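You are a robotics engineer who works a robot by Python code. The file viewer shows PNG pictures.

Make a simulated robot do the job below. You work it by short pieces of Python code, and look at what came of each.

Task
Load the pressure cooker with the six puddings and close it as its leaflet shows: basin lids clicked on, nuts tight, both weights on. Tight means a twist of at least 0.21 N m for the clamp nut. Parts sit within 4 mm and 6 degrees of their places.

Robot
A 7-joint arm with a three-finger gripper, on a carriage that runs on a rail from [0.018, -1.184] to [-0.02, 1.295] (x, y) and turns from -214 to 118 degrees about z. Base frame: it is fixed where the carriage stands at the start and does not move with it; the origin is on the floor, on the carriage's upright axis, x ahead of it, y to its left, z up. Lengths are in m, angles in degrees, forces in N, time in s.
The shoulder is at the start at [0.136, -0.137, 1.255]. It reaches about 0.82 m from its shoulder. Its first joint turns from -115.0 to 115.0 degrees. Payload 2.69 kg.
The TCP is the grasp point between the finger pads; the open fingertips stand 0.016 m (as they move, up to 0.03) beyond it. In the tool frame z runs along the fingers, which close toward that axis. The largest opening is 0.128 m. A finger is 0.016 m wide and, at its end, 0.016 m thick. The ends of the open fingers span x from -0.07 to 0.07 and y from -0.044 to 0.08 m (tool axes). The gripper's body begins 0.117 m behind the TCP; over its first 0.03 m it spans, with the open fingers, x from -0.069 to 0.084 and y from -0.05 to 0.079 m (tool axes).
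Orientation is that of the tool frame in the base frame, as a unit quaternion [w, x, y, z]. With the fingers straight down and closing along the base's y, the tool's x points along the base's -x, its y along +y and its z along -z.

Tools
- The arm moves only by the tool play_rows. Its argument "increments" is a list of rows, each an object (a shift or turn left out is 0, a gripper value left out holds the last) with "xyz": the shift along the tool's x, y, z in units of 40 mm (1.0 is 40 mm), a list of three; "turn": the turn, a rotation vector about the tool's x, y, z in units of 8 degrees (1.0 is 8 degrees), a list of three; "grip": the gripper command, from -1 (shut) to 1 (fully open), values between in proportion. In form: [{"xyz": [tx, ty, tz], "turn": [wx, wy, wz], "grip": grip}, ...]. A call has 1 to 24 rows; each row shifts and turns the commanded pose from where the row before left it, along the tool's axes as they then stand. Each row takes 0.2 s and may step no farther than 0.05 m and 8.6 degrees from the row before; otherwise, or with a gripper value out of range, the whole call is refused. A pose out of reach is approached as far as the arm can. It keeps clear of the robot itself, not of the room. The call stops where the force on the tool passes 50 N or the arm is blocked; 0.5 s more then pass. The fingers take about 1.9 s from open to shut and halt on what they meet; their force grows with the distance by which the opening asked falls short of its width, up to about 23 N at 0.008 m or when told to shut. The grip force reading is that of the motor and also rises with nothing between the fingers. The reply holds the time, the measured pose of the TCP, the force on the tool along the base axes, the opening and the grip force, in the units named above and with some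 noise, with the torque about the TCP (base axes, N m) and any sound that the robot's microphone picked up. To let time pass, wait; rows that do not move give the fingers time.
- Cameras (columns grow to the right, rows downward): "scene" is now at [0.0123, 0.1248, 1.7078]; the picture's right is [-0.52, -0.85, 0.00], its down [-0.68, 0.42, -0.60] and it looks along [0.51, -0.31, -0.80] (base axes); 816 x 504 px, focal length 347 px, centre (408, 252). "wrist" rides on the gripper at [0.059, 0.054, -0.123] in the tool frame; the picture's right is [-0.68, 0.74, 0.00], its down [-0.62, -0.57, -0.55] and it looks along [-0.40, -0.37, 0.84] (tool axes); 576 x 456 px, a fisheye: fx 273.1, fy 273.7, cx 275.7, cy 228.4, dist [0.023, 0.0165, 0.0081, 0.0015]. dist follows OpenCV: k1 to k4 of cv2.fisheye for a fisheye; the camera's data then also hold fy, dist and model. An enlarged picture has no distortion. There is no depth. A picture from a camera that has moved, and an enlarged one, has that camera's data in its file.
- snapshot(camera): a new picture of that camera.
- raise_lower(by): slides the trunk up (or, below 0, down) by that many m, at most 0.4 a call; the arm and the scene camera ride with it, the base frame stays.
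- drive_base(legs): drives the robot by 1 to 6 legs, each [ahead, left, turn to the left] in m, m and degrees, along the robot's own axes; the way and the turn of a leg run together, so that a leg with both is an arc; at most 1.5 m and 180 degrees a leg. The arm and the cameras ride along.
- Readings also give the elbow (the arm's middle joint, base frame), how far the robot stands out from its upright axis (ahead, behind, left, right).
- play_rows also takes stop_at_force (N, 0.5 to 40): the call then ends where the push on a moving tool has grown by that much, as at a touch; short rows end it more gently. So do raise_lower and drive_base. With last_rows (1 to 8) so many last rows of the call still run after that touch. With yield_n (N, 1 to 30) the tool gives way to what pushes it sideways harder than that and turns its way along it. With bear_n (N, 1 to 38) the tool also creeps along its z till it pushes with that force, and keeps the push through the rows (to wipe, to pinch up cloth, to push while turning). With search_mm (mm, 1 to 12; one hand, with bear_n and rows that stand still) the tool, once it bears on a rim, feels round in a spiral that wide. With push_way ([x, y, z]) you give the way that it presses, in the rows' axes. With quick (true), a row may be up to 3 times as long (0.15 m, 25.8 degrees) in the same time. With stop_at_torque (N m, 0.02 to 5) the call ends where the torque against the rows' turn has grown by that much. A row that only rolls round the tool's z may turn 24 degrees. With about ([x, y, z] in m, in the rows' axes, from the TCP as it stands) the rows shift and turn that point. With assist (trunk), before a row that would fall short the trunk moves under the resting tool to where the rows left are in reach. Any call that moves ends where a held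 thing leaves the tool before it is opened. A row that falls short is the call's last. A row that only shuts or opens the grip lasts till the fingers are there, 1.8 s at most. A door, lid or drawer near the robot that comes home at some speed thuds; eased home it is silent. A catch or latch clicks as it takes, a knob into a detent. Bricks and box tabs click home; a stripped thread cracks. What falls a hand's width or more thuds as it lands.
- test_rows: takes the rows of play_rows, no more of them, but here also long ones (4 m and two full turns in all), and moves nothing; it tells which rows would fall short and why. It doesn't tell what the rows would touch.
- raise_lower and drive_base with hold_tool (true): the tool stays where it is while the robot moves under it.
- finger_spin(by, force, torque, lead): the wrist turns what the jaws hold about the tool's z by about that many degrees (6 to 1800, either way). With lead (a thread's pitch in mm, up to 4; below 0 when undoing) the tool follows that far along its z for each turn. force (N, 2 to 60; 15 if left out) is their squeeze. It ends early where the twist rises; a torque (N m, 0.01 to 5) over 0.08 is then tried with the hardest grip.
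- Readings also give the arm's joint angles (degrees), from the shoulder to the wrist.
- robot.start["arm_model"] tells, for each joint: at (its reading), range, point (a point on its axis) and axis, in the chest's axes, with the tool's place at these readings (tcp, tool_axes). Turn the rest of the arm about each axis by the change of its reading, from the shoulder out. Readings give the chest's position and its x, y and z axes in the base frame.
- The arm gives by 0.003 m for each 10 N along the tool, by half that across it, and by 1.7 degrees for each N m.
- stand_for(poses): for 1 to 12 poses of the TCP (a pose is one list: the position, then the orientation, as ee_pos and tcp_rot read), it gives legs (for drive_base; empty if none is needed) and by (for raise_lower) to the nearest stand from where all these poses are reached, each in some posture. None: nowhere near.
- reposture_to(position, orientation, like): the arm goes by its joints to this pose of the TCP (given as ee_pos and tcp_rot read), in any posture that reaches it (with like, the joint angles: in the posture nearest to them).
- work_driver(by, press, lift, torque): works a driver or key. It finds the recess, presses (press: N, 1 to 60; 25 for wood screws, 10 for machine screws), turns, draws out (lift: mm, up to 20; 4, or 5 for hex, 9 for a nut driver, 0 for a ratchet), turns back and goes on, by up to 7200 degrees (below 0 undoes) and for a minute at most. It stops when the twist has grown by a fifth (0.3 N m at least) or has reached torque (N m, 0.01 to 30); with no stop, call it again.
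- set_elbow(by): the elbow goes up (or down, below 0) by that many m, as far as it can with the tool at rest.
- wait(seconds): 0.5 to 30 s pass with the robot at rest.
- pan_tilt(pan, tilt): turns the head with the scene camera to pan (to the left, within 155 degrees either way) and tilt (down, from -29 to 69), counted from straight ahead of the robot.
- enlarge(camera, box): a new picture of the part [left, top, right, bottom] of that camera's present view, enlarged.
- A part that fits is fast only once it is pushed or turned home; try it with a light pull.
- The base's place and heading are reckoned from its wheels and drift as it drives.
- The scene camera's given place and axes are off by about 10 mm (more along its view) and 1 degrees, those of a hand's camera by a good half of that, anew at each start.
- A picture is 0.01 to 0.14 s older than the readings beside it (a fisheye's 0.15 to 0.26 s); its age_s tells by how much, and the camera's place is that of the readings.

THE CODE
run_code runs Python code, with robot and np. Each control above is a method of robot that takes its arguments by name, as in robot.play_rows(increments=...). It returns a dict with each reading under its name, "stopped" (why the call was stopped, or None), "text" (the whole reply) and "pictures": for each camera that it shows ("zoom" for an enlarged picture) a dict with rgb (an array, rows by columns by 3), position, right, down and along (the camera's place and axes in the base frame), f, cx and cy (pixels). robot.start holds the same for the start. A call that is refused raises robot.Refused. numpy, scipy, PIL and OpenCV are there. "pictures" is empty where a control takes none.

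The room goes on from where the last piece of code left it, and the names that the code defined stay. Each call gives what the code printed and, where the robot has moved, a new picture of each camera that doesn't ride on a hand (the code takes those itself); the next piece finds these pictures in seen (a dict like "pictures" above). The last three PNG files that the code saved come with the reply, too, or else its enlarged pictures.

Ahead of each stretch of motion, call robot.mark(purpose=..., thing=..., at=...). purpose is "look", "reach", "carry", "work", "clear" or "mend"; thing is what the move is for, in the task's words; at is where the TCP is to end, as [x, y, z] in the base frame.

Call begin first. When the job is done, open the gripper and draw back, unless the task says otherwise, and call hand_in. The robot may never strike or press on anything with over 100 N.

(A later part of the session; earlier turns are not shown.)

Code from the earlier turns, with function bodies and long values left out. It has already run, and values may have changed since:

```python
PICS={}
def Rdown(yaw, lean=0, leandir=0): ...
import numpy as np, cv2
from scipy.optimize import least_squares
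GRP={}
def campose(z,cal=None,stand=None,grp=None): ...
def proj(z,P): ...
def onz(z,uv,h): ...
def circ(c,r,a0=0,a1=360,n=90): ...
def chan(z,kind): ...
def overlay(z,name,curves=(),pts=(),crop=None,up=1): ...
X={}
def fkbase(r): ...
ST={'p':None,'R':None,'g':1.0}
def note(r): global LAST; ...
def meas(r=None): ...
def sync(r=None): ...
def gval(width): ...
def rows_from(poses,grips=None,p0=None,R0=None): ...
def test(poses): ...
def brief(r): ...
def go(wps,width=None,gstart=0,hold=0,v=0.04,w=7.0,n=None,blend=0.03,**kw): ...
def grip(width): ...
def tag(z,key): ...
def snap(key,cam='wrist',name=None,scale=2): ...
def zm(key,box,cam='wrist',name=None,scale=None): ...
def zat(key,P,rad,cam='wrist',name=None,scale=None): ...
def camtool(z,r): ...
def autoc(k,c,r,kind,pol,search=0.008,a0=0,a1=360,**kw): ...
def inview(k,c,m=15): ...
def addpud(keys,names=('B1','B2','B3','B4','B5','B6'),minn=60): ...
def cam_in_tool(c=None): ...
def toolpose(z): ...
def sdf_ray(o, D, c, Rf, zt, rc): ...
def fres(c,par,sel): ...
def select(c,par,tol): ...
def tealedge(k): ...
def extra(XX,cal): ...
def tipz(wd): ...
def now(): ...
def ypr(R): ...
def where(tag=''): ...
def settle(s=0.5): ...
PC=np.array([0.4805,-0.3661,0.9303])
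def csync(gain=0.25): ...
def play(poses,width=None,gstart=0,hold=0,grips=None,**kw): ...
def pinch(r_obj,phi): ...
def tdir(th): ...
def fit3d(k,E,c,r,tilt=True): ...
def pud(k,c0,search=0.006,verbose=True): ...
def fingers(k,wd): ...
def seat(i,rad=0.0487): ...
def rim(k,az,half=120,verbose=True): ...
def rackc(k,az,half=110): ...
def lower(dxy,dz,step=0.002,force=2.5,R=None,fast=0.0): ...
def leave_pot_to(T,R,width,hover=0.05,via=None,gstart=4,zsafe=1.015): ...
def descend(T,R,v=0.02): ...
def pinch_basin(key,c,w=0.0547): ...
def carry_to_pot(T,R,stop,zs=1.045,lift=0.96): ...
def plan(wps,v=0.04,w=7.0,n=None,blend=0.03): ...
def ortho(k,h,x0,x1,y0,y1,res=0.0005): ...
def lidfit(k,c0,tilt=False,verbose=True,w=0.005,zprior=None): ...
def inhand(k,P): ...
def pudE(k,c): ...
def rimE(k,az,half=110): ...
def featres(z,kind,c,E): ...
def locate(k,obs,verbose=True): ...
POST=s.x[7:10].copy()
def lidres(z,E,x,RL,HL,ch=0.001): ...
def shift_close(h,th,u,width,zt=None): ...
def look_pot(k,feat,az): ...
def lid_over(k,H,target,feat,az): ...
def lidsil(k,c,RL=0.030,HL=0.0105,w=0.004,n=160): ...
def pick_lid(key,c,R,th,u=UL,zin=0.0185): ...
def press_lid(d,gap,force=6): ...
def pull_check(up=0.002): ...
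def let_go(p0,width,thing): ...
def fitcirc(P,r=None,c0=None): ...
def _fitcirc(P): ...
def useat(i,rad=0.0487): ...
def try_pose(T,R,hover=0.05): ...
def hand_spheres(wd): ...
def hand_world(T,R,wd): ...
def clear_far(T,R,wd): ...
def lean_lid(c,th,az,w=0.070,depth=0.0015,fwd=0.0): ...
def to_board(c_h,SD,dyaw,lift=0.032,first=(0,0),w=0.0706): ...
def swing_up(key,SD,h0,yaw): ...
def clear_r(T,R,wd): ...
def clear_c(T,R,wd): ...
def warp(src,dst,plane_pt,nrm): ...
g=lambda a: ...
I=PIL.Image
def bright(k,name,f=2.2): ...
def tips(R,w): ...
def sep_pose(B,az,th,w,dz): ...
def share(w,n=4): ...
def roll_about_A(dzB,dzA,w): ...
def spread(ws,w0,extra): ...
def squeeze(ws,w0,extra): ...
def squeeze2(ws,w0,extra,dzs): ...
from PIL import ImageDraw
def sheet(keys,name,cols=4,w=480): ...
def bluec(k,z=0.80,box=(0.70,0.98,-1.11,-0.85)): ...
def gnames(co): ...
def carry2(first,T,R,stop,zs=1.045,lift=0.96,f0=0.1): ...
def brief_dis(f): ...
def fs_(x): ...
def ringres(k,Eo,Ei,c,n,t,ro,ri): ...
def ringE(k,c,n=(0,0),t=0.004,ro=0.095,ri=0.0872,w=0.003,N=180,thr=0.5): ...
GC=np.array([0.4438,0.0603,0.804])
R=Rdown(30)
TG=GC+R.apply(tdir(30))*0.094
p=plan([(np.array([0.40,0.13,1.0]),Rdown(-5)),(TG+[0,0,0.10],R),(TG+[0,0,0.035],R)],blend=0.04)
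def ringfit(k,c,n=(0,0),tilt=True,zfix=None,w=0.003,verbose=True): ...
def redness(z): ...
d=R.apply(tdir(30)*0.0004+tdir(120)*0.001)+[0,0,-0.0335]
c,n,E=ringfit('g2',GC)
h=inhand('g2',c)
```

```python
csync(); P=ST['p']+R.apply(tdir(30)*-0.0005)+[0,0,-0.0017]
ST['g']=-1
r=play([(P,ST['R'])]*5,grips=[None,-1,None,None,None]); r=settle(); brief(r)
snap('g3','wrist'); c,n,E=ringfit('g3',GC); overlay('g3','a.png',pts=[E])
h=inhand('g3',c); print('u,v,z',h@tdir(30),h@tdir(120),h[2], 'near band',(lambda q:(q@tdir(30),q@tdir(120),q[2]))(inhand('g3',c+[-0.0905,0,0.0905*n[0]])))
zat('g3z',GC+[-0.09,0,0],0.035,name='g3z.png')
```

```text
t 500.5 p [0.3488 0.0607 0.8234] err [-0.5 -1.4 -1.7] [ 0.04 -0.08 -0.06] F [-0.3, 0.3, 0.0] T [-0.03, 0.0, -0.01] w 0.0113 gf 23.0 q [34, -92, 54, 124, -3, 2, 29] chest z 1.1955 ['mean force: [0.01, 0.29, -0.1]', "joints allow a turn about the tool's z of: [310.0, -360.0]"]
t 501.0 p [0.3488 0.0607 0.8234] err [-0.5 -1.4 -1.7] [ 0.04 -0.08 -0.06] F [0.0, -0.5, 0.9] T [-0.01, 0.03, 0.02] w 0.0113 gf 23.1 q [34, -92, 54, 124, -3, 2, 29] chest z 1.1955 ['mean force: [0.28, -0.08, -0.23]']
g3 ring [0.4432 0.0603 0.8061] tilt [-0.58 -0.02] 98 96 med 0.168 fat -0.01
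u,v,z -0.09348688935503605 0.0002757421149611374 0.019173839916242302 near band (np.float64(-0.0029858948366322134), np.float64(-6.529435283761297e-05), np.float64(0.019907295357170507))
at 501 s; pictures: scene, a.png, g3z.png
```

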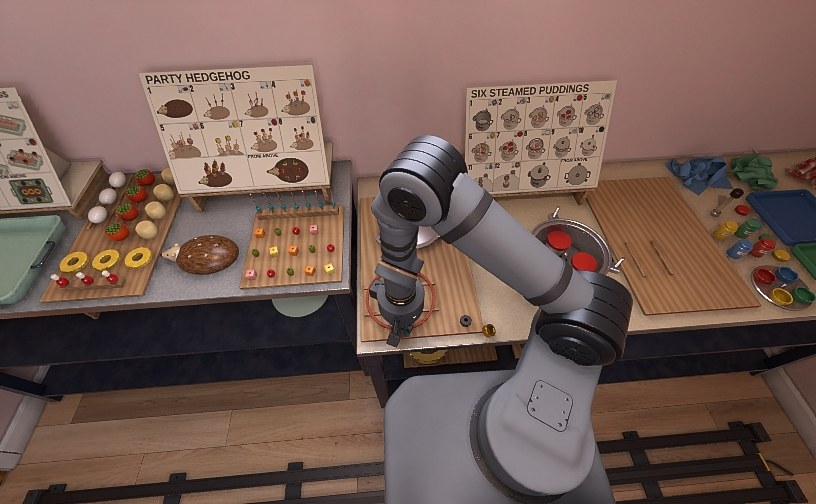

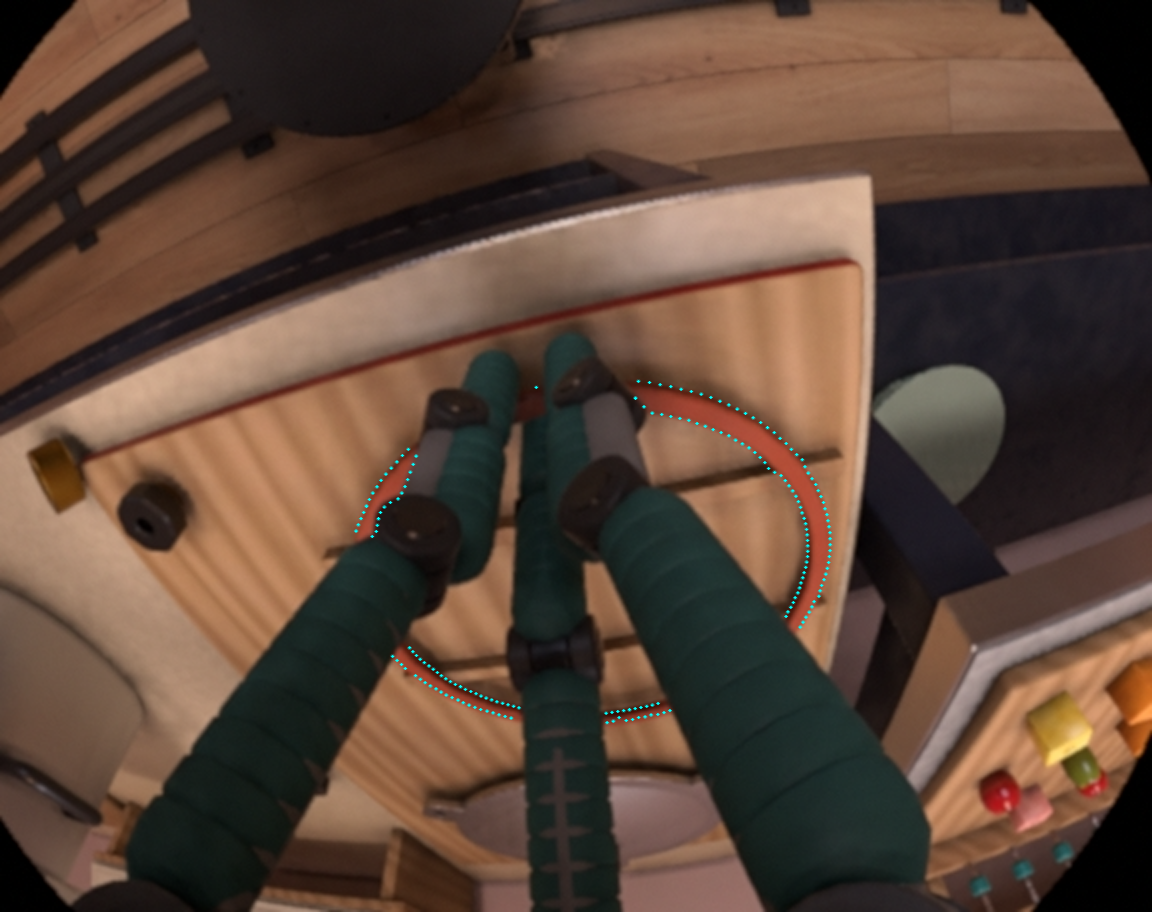

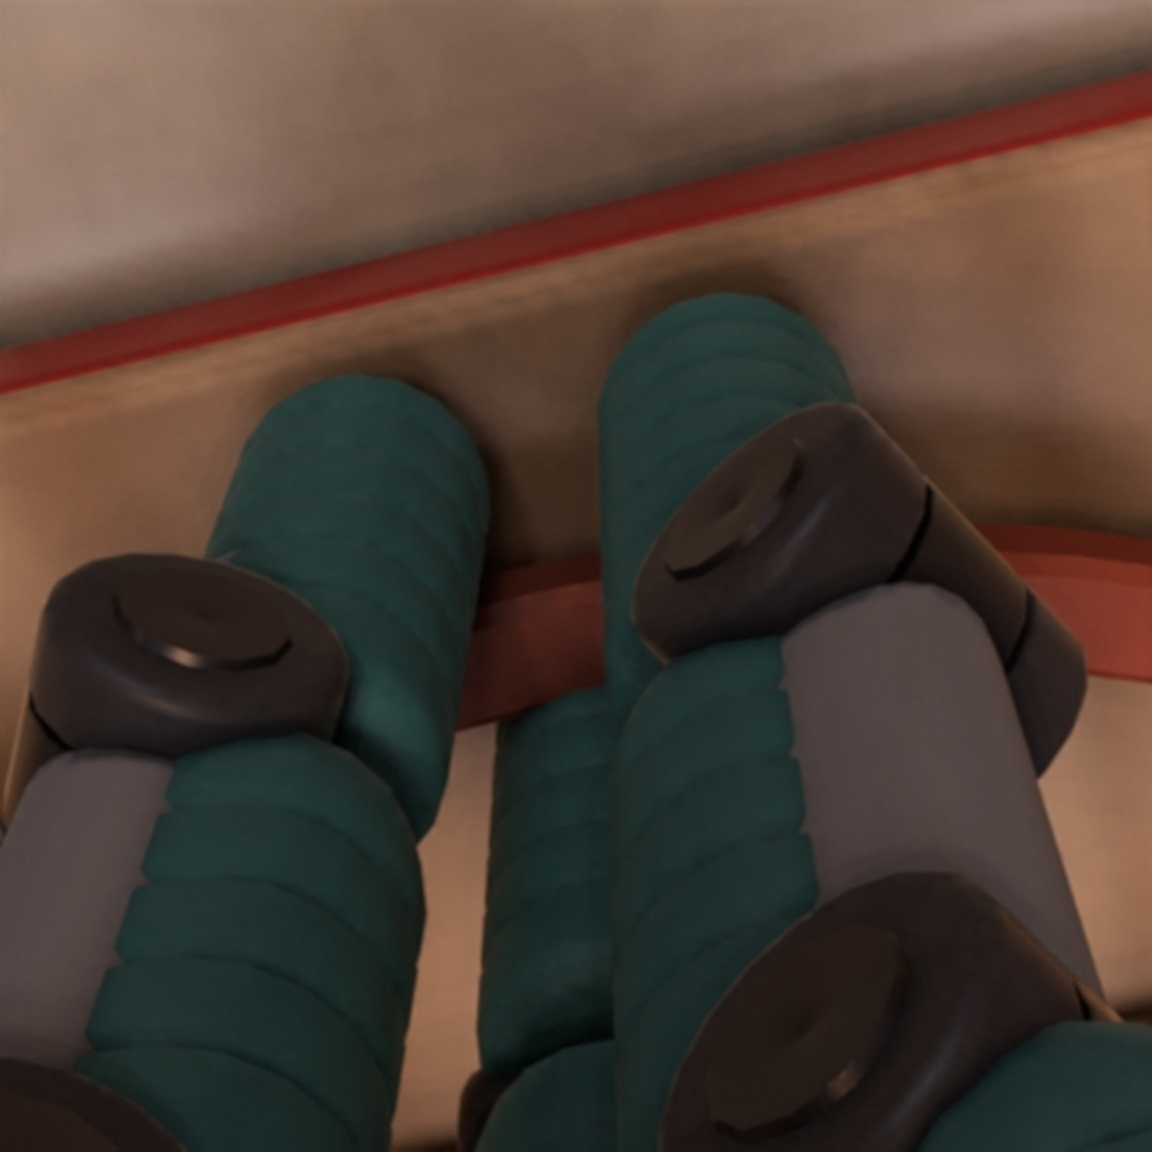

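```python
HG=inhand('g3',c)
tgt=np.r_[PC[:2],0.9345+0.004+0.003]; T=tgt-R.apply(HG)
robot.mark(purpose='carry',thing='gasket ring',at=T.tolist())
csync(); go([(ST['p']+[0,0,0.03],R)],v=0.01); settle(); where()
snap('g4','wrist'); p,Rt=toolpose('g4'); c,n,E=ringfit('g4',c+[0,0,0.03],w=0.006); overlay('g4','a.png',pts=[E])
h=inhand('g4',c); print('u,v,z',h@tdir(30),h@tdir(120),h[2], 'near band',(lambda q:(q@tdir(30),q@tdir(120),q[2]))(inhand('g4',c+[-0.0905,0,0.0905*n[0]])))
```

```text
t 502.4 p [0.3501 0.0594 0.8524] err [ 0.8 -2.  -2.7] [ 0.    0.   -0.09] F [0.7, -0.3, -0.3] T [-0.04, 0.05, 0.0] w 0.0113 gf 22.3 q [33, -90, 48, 127, -2, 6, 26] chest z 1.1955 ["joints allow a turn about the tool's z of: [150.0, -360.0]"]
 cam pose [0.3494 0.0617 0.8532] yaw,lean x,y [29.9   0.02  0.01] err mm [ 0.1  0.3 -1.8] [ 0.01 -0.02 -0.1 ]
g4 ring [0.4432 0.0606 0.8343] tilt [-0.23 -0.16] 93 91 med 0.168 fat -0.23
u,v,z -0.09344251455863292 0.00024743966315850246 0.019000281363445587 near band (np.float64(-0.0029427203682754303), np.float64(3.6703392104414977e-06), np.float64(0.019333333629804883))
at 503 s; pictures: scene, a.png
```

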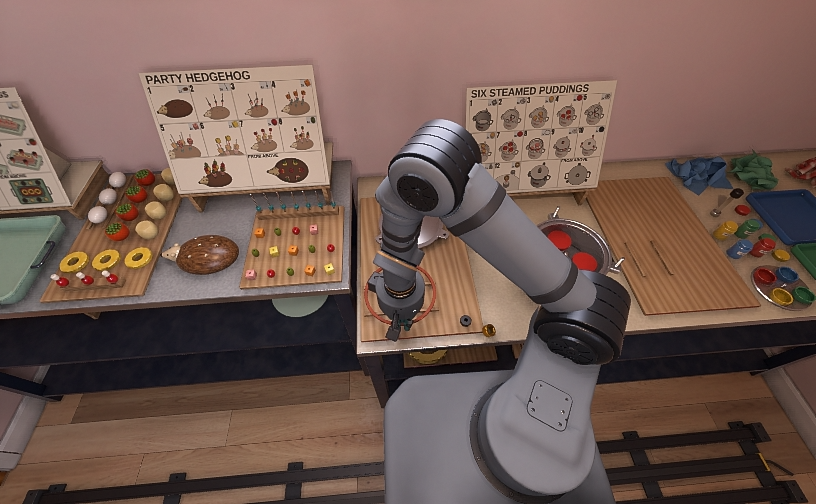

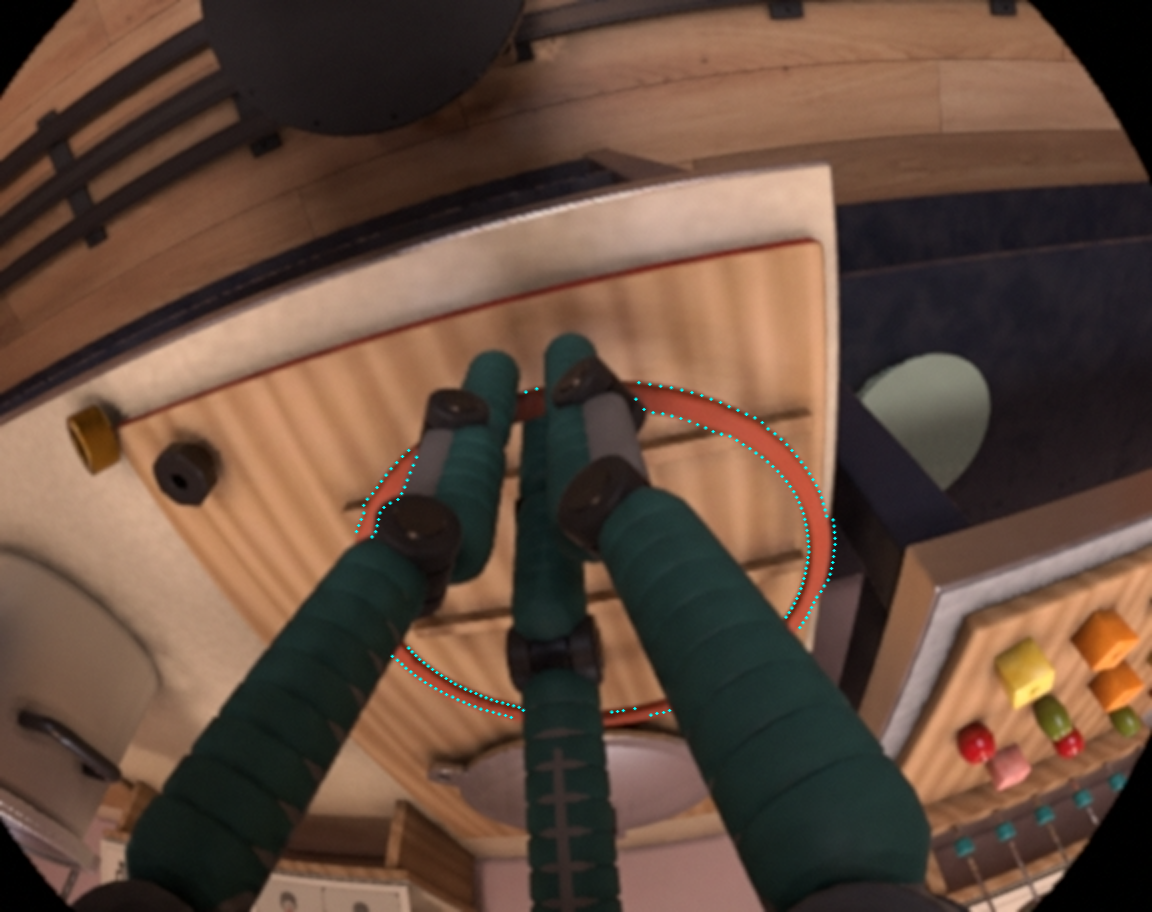

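```python
HG=inhand('g4',c); T=tgt-R.apply(HG); print(T)
csync()
p=plan([(np.array([0.355,0.03,0.95]),R),(np.array([0.37,-0.10,1.025]),R),(np.r_[T[:2],1.025],R),(np.r_[T[:2],T[2]+0.018],R)],v=0.035,blend=0.04); print(len(p),test(p))
r=play(p); settle(); where()
zat('g5s',np.r_[PC[:2],0.94],0.135,'scene','g5s.png')
snap('g5','wrist'); p_,Rt=toolpose('g5')
c,n,E=ringfit('g5',tgt+[0,0,0.018],w=0.006); overlay('g5','a.png',pts=[E],curves=[circ(PC,0.0853),circ(PC+[0,0,0.0042],0.1002)])
print(inhand('g5',c),HG)
```

```text
[ 0.3871 -0.3663  0.9605]
18 every row is in reach
t 507.0 p [ 0.3907 -0.3672  0.9808] err [ 3.6 -0.9  2.3] [-0.03  0.11  0.02] F [-0.4, 0.1, -0.5] T [-0.02, 0.05, 0.01] w 0.0113 gf 23.6 q [73, -51, 25, 123, -10, 37, -62] chest z 1.1919 ["joints allow a turn about the tool's z of: [240.0, -110.0]"]
 cam pose [ 0.3884 -0.3656  0.979 ] yaw,lean x,y [29.92 -0.07  0.06] err mm [1.4 0.7 0.5] [ 0.06  0.07 -0.08]
g5 ring [ 0.4814 -0.3666  0.9591] tilt [ 0.21 -0.33] 84 71 med 0.206 fat -0.45
[-0.0808 -0.0463  0.0197] [-0.081  -0.0465  0.019 ]
at 507 s; pictures: scene, g5s.png, a.png
```

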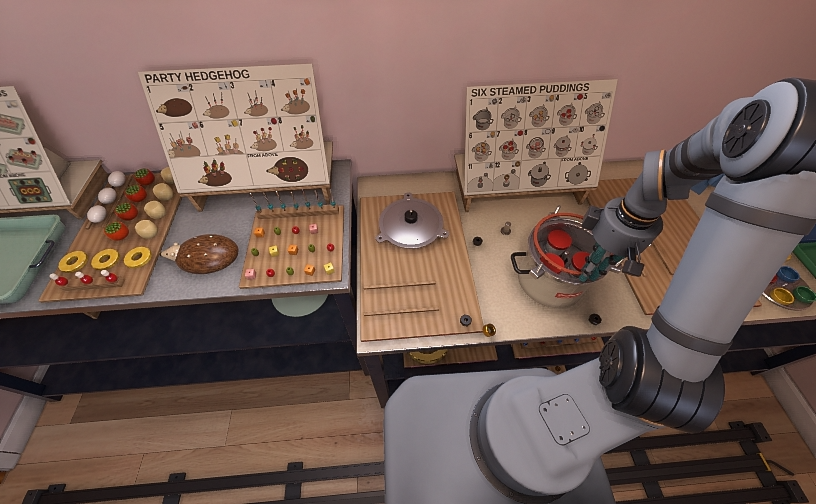

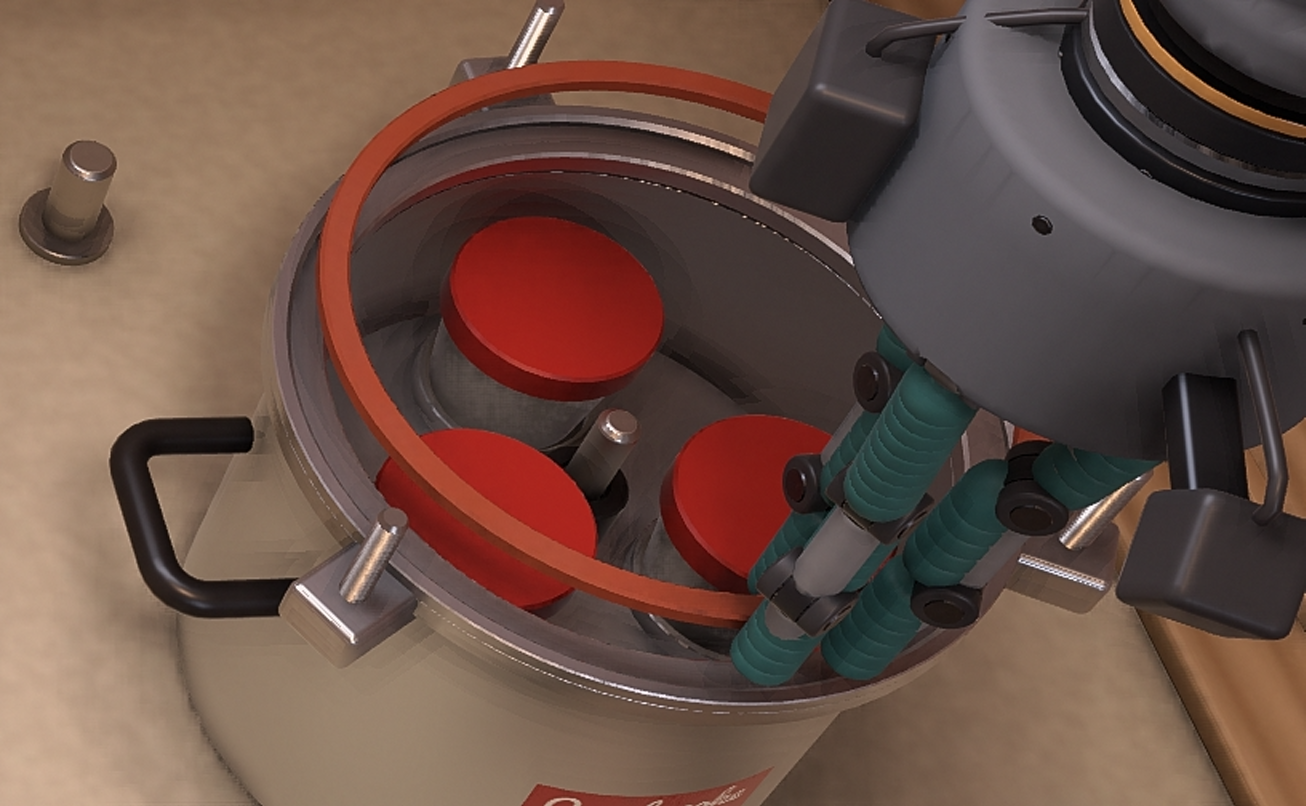

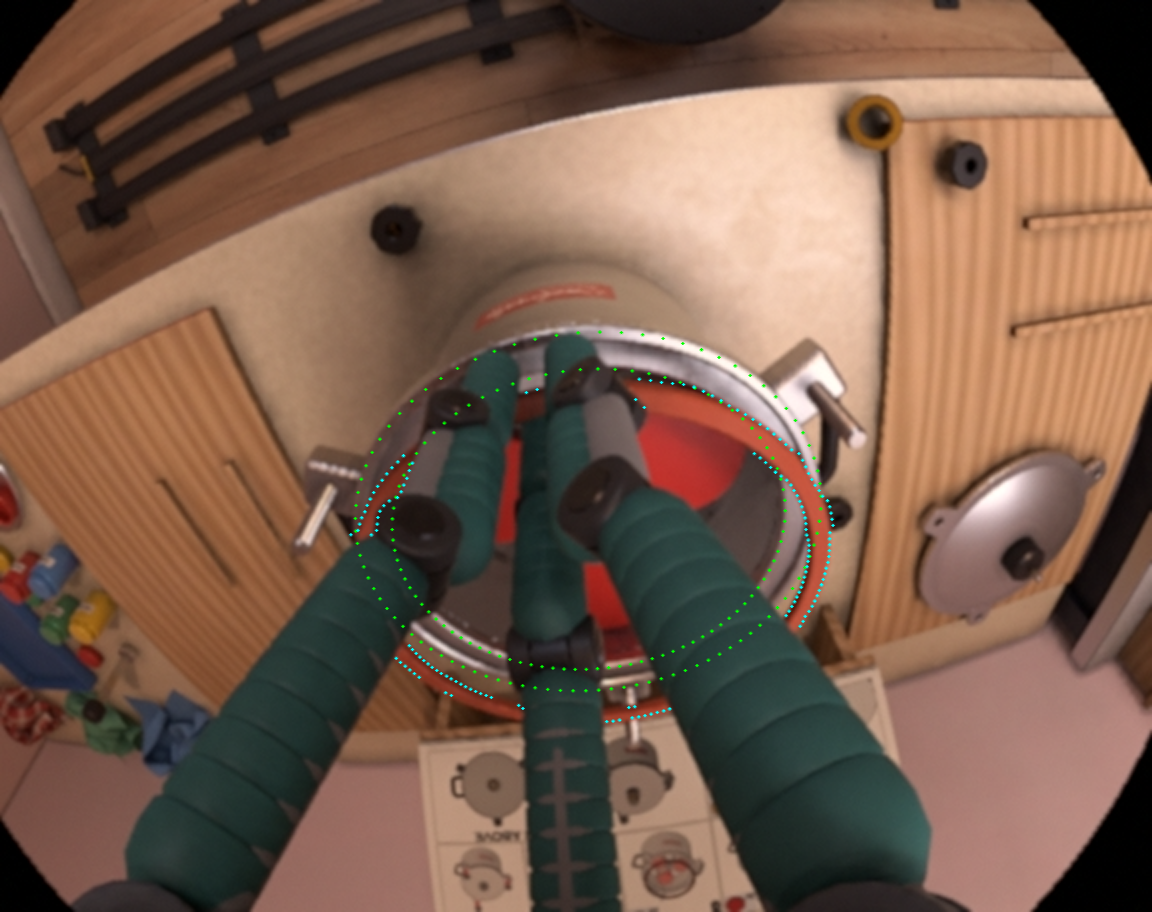

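```python
def big(k):
    z=PICS[k]
    if 'big' not in z: chan(z,'gray')
    return np.asarray(z['big'])
def montage(items,name,size=576,gain=1.2,cols=3):
    """items: (key, [curves], [points]) ; each shown in a tile of its own"""
    T_=[]
    for k,curves,pts in items:
        a=big(k); im=I.fromarray(np.clip(a.astype(float)*gain,0,255).astype(np.uint8)); s=size/im.width; im=im.resize((size,int(im.height*s)),I.LANCZOS); d=ImageDraw.Draw(im)
        for cv in curves:
            for u,v in np.array(proj(k,cv))*s: d.ellipse([u-0.7,v-0.7,u+0.7,v+0.7],fill=(0,255,0))
        for e in pts:
            for u,v in np.array(e).reshape(-1,2)*s: d.ellipse([u-0.7,v-0.7,u+0.7,v+0.7],fill=(0,255,255))
        d.text((4,4),k,fill=(255,255,0)); T_.append(im)
    h=max(t.height for t in T_); cols=min(cols,len(T_)); S=I.new('RGB',(size*cols,h*((len(T_)+cols-1)//cols)))
    for i,t in enumerate(T_): S.paste(t,((i%cols)*size,(i//cols)*h))
    S.save(name)
it=[]
for n_ in ('studL','studR','studB'):
    zat('g5'+n_,X[n_],0.016); it.append(('g5'+n_,[circ(X[n_],0.003,n=40),circ(X[n_]-[0,0,0.001],0.004,n=40),circ(np.r_[X[n_][:2],0.929],0.004,n=40)],[]))
    print(PICS['g5'+n_]['position'],PICS['g5'+n_]['grp'],big('g5'+n_).shape)
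montage(it,'a.png')
```

```text
[ 0.3105 -0.3484  1.1021] w507.50 (1152, 1152, 3)
[ 0.3105 -0.3484  1.1021] w507.50 (1152, 1152, 3)
[ 0.3105 -0.3484  1.1021] w507.50 (1152, 1152, 3)
at 507 s; pictures: a.png
```

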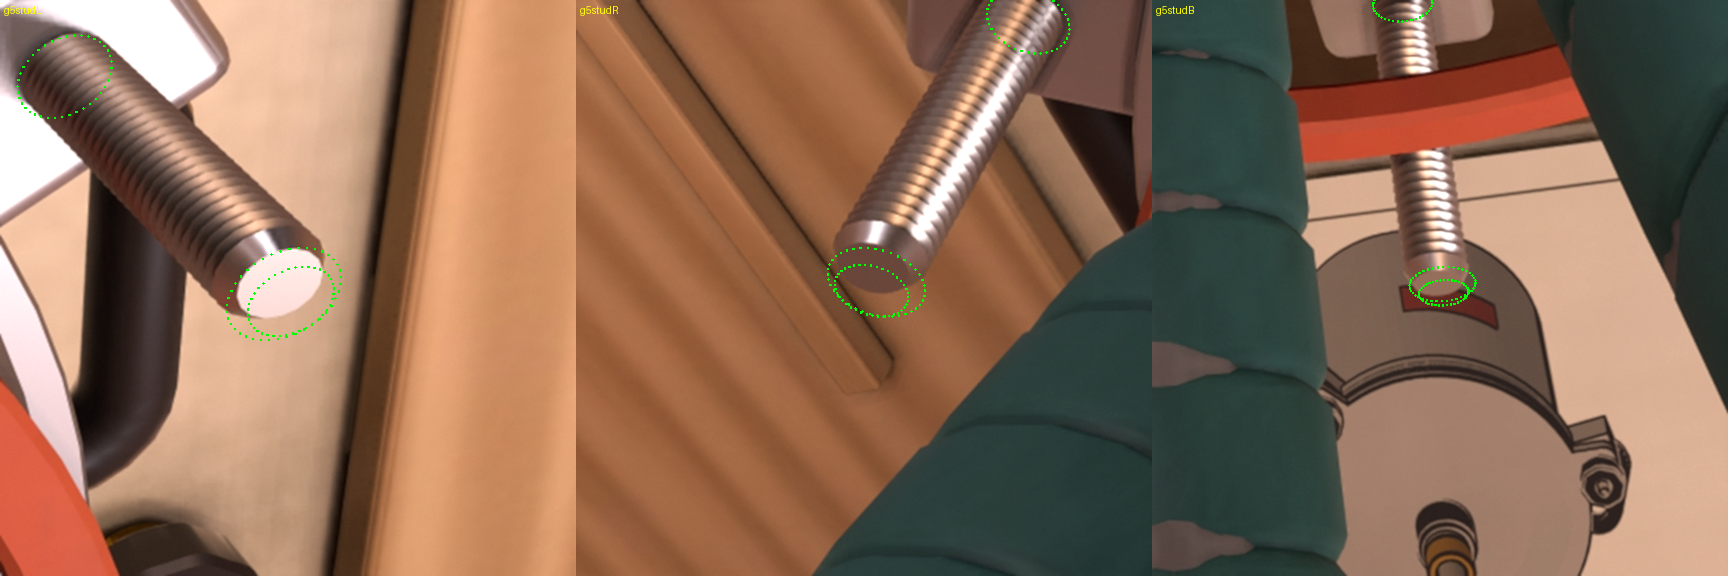

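```python
def pnp(obs,sr=0.2,st=0.002,verbose=True):
    """obs: (key, world point, uv in the enlarged picture); all of one state"""
    g=PICS[obs[0][0]]['grp']
    def f(x):
        GRP[g]=x; out=[]
        for k,P,uv in obs:
            z=PICS[k]; p,_=campose(z); mm=np.linalg.norm(np.array(P[:3])-p)/(z['f']*z['scale'])
            out.append((np.ravel(proj(k,np.array(P[:3])))-np.array(uv))*mm/0.00015)
        return np.r_[np.concatenate(out),x[:3]/np.radians(sr),x[3:]/st]
    s=least_squares(f,np.zeros(6),x_scale=0.001); GRP[g]=s.x
    if verbose: print('pose fix',np.degrees(s.x[:3]).round(2),(s.x[3:]*1000).round(2),'res mm',(s.fun[:-6]*0.15).round(2))
    return s.x
pnp([('g5studL',X['studL'],(558,566)),('g5studR',X['studR'],(600,536)),('g5studB',X['studB'],(570,566))])
zat('g5r',np.r_[PC[:2],0.955],0.115)
c,n,E=ringfit('g5r',tgt+[0,0,0.018],w=0.004); print('off',((np.r_[PC[:2],0]-c)*1000).round(2)[:2],inhand('g5r',c),HG)
overlay('g5r','a.png',pts=[E],curves=[circ(PC,0.0853),circ(PC+[0,0,0.0042],0.1002)])
c2,n2,E2=ringfit('g5s',c,n,zfix=c[2])
```

```text
pose fix [0.04 0.3  0.19] [ 1.33 -0.5   2.36] res mm [-0.01  0.1  -0.1  -0.02  0.11 -0.07]
g5r ring [ 0.4824 -0.3663  0.9607] tilt [ 1.16 -0.2 ] 77 78 med 0.125 fat -0.22
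off [-1.91  0.19] [-0.0811 -0.0462  0.0197] [-0.081  -0.0465  0.019 ]
g5s ring [ 0.4829 -0.3672  0.9607] tilt [0.83 0.07] 86 84 med 0.088 fat 0.09
at 507 s; pictures: a.png
```

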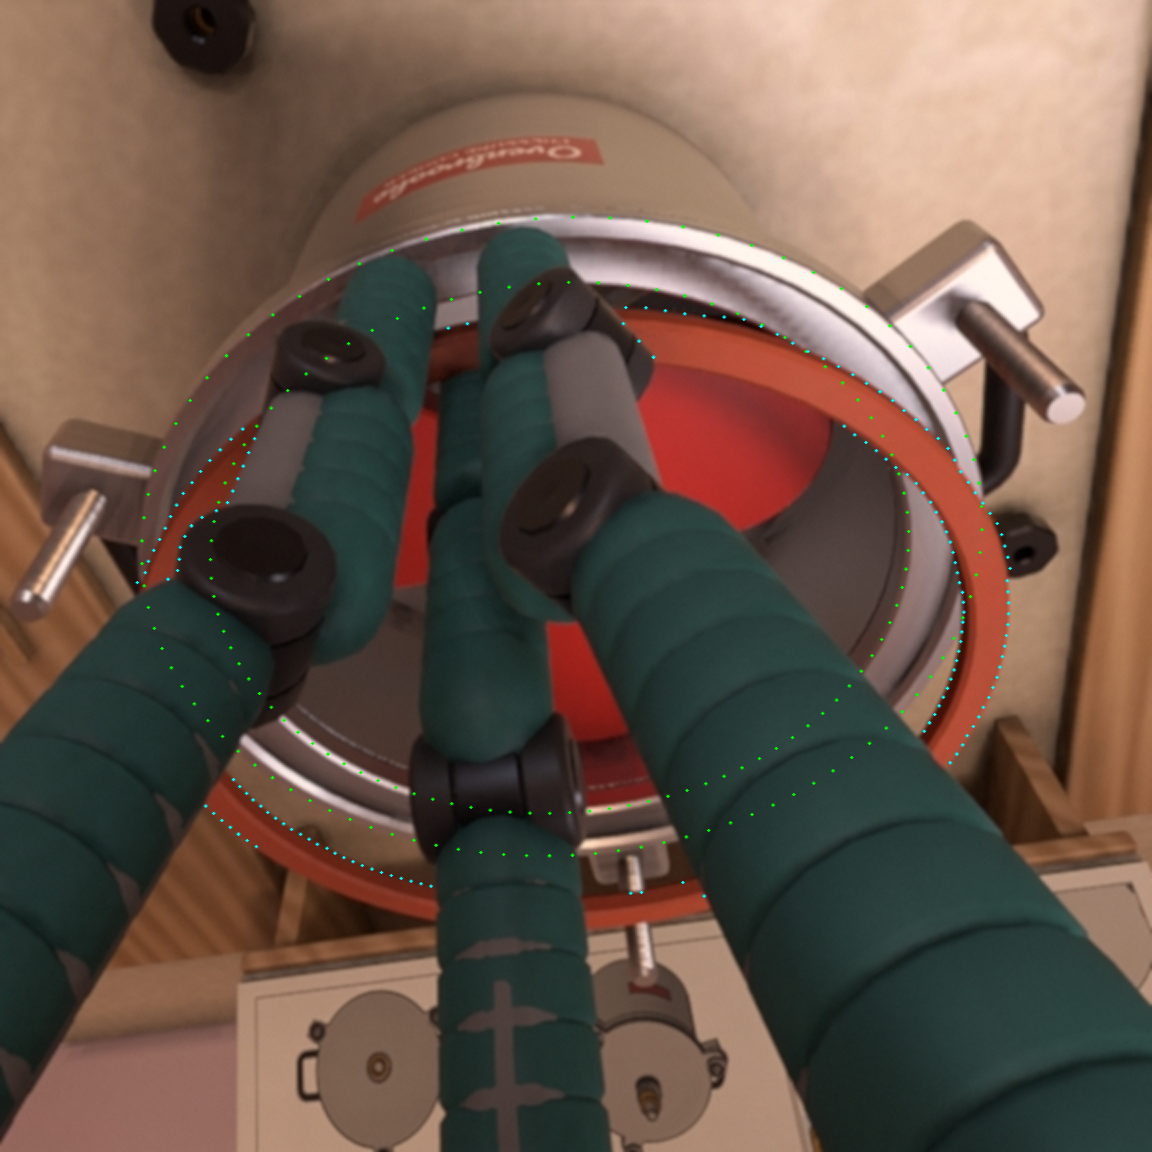

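```python
csync(); R2=Rdown(30,1.0,180); p0=ST['p'].copy()
poses=[(p0+[-0.0009,0.0002,-0.004],Rdown(30,0.5,180)),(p0+[-0.0016,0.0004,-0.009],R2),(p0+[-0.0016,0.0004,-0.013],R2),(p0+[-0.0016,0.0004,-0.0155],R2),(p0+[-0.0016,0.0004,-0.0175],R2)]
r=play(poses,stop_at_force=2.5); r=settle(); brief(r); where()
it=[]
for n_ in ('studL','studR','studB'):
    zat('g6'+n_,X[n_],0.016); it.append(('g6'+n_,[circ(X[n_],0.003,n=40)],[]))
montage(it,'b.png')
zat('g6s',np.r_[PC[:2],0.935],0.115,'scene','g6s.png')
zat('g6r',np.r_[PC[:2],0.94],0.115,name='g6r.png')
```

```text
t 508.8 p [ 0.3883 -0.3683  0.9607] err [ 1.5 -3.1 -0.8] [-0.02 -0.06  0.02] F [-0.2, -0.6, -0.4] T [-0.03, 0.06, 0.03] w 0.0113 gf 22.9 q [73, -51, 28, 123, -10, 34, -60] chest z 1.1919 ["joints allow a turn about the tool's z of: [240.0, -110.0]"]
t 509.3 p [ 0.3883 -0.3684  0.9609] err [ 1.5 -3.2 -0.6] [-0.02 -0.06  0.02] F [0.1, 0.0, -0.9] T [-0.01, 0.06, 0.0] w 0.0113 gf 23.5 q [73, -51, 28, 123, -10, 34, -60] chest z 1.1919 ['mean force: [-0.28, 0.14, -0.33]']
 cam pose [ 0.3865 -0.3654  0.9626] yaw,lean x,y [29.91 -1.01  0.12] err mm [-0.3 -0.2  1.1] [ 0.12  0.01 -0.08]
at 509 s; pictures: scene, b.png, g6s.png, g6r.png
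```

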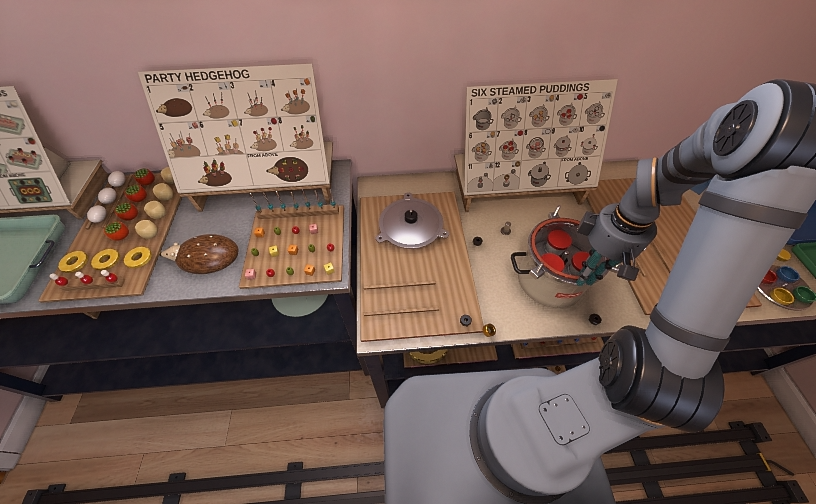

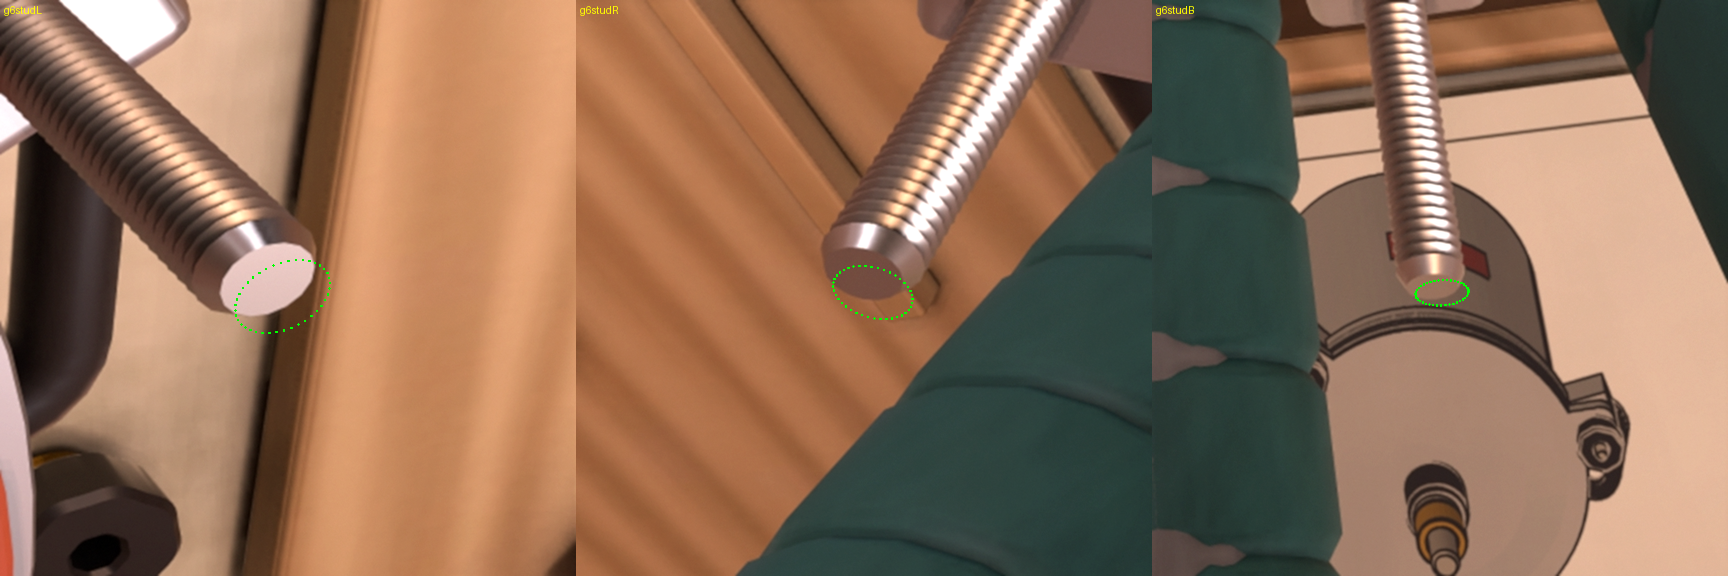

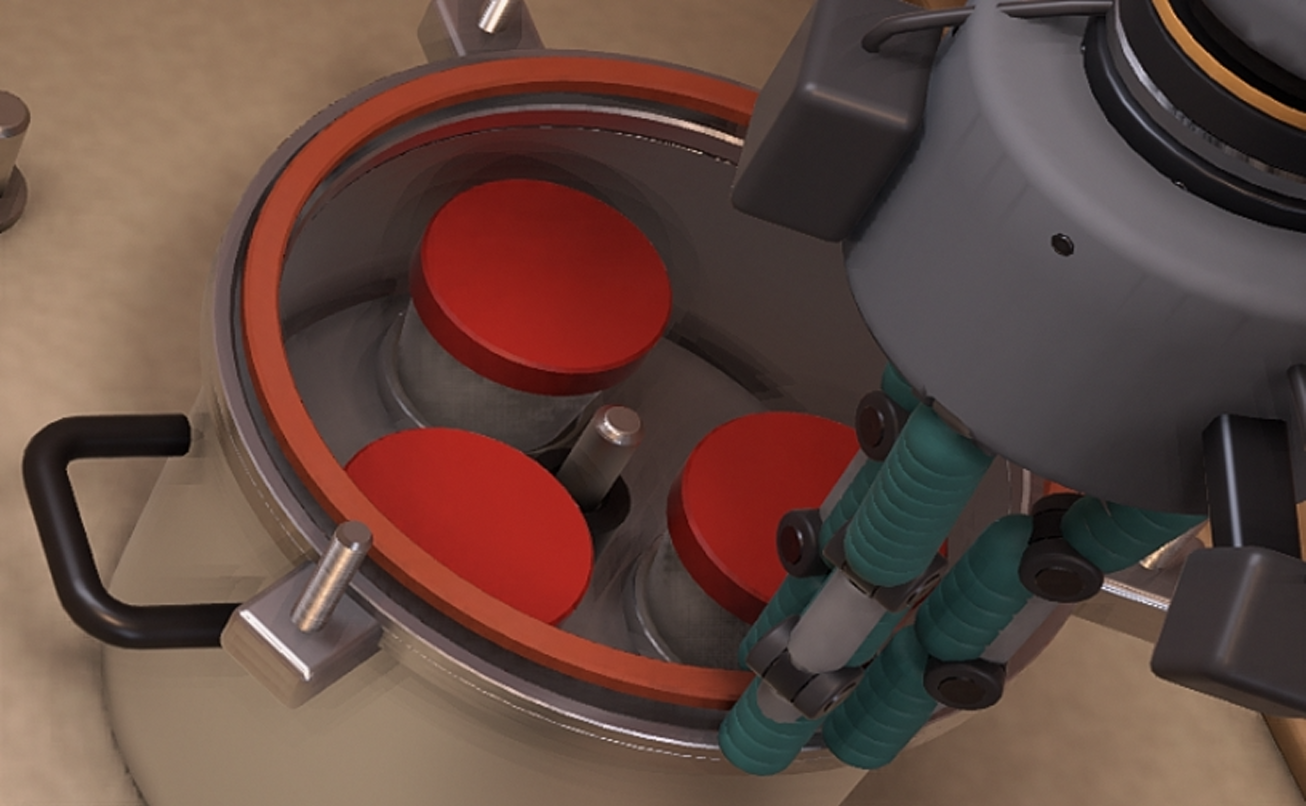

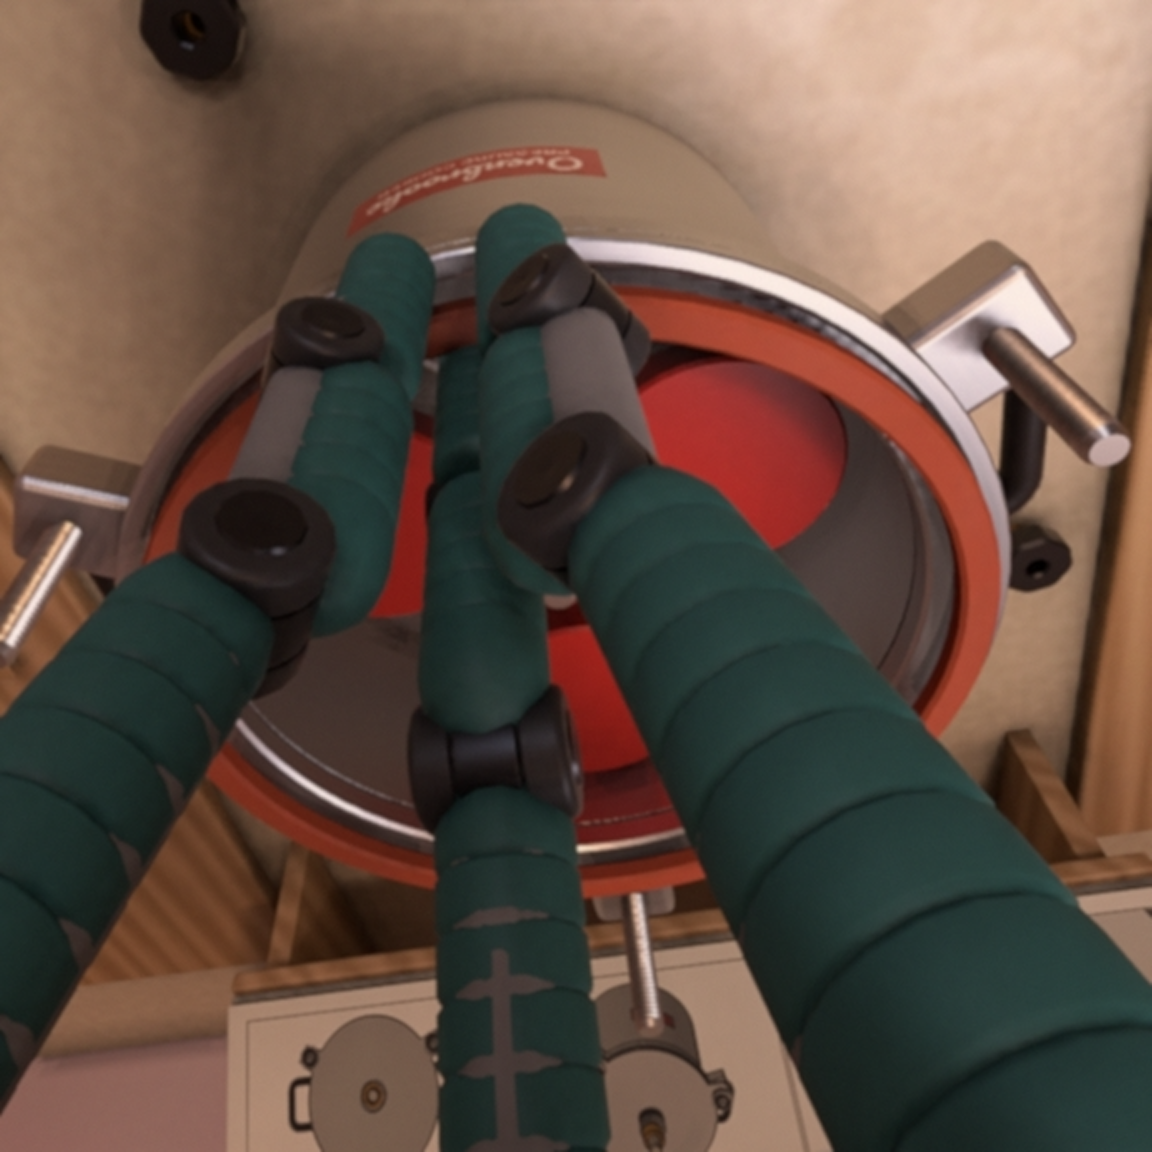

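```python
pnp([('g6studL',X['studL'],(535,559)),('g6studR',X['studR'],(586,546)),('g6studB',X['studB'],(564,572))])
c,n,E=ringfit('g6r',np.r_[PC[:2],0.942],(0.035,0),w=0.003); print('off',((np.r_[PC[:2],0]-c)*1000).round(2)[:2],inhand('g6r',c))
c2,n2,E2=ringfit('g6s',c,n,zfix=c[2])
for n_,uv in (('studL',(353,534)),): print(onz('g6s',uv,0.9667)-X[n_])
print(onz('g6s',(622,424),0.9177)-POST)
print('near bottom',c[2]+0.0905*n[0]-0.004,'far bottom',c[2]-0.0905*n[0]-0.004)
```

```text
pose fix [-0.01  0.25  0.1 ] [1.34 0.22 1.63] res mm [ 0.01  0.04 -0.04  0.01  0.04 -0.05]
g6r ring [ 0.4801 -0.3659  0.9419] tilt [ 1.62 -0.4 ] 80 76 med 0.127 fat -0.12
off [ 0.39 -0.22] [-0.0809 -0.0463  0.02  ]
g6s ring [ 0.481  -0.3665  0.9419] tilt [ 1.79 -0.1 ] 101 83 med 0.090 fat 0.15
[-0.0003 -0.0003  0.0001]
[-0.0001 -0.002   0.    ]
near bottom 0.9404874544238954 far bottom 0.9353556576373773
at 509 s; pictures: none, as the robot has not moved
```

```python
csync(); p0=ST['p'].copy(); R2=ST['R']
r=play([(p0+[0,0,-0.0015],R2),(p0+[0,0,-0.003],R2)],stop_at_force=2.0); r=settle(); brief(r)
robot.mark(purpose='clear',thing='gasket ring',at=[p0[0],p0[1],1.02])
p1=ST['p'].copy(); ST['g']=gval(0.021)
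r=play([(p1,R2),(p1+[0,0,0.0005],R2),(p1+[0,0,0.001],R2),(p1+[0,0,0.001],R2)],grips=[gval(0.021),None,None,None]); r=settle(); brief(r)
zat('g7s',np.r_[PC[:2],0.935],0.115,'scene','g7s.png')
zat('g7r',np.r_[PC[:2],0.935],0.115,name='g7r.png')
c2,n2,E2=ringfit('g7s',PC+[0,0,0.004],zfix=0.9343)
c,n,E=ringfit('g7r',PC+[0,0,0.004])
```

```text
t 510.3 p [ 0.3872 -0.3669  0.9625] err [ 0.7 -1.5  2.9] [-0.05 -0.06  0.04] F [0.3, -0.3, 0.9] T [0.02, 0.04, 0.02] w 0.0113 gf 22.9 q [73, -51, 28, 123, -10, 34, -60] chest z 1.1919 ["joints allow a turn about the tool's z of: [240.0, -110.0]", "stopped in row 2: the force on the tool changed by as much as was asked; the commanded pose now lies on the row's line, as far along as the tool got"]
STOPPED stopped in row 2: the force on the tool changed by as much as was asked; the commanded pose now lies on the row's line, as far along as the tool got
t 510.9 p [ 0.3872 -0.3669  0.9625] err [-0.3 -0.9  1. ] [-0.01 -0.06  0.08] F [0.0, 0.1, 0.2] T [-0.02, 0.03, 0.0] w 0.0113 gf 23.0 q [73, -51, 28, 123, -10, 34, -60] chest z 1.1919 ['mean force: [-0.09, 0.22, 0.14]']
t 512.0 p [ 0.3888 -0.3679  0.964 ] err [ 1.3 -1.9  1.5] [-0.18  0.02  0.29] F [0.1, 0.1, 1.5] T [-0.05, 0.02, -0.02] w 0.0208 gf 0.1 q [73, -51, 28, 123, -10, 34, -60] chest z 1.1919 ["joints allow a turn about the tool's z of: [240.0, -110.0]"]
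t 512.6 p [ 0.3888 -0.3679  0.964 ] err [ 1.3 -1.9  1.5] [-0.18  0.02  0.29] F [0.3, 0.3, 2.7] T [0.01, 0.03, -0.05] w 0.0208 gf 0.1 q [73, -51, 28, 123, -10, 34, -60] chest z 1.1919 ['mean force: [0.69, 0.57, 1.1]']
g7s ring [ 0.4799 -0.3658  0.937 ] tilt [ 0.15 -0.49] 108 93 med 0.168 fat 0.12
g7r ring [ 0.4802 -0.3643  0.9351] tilt [ 0.15 -0.38] 83 85 med 0.170 fat -0.06
at 513 s; pictures: scene, g7s.png, g7r.png
```

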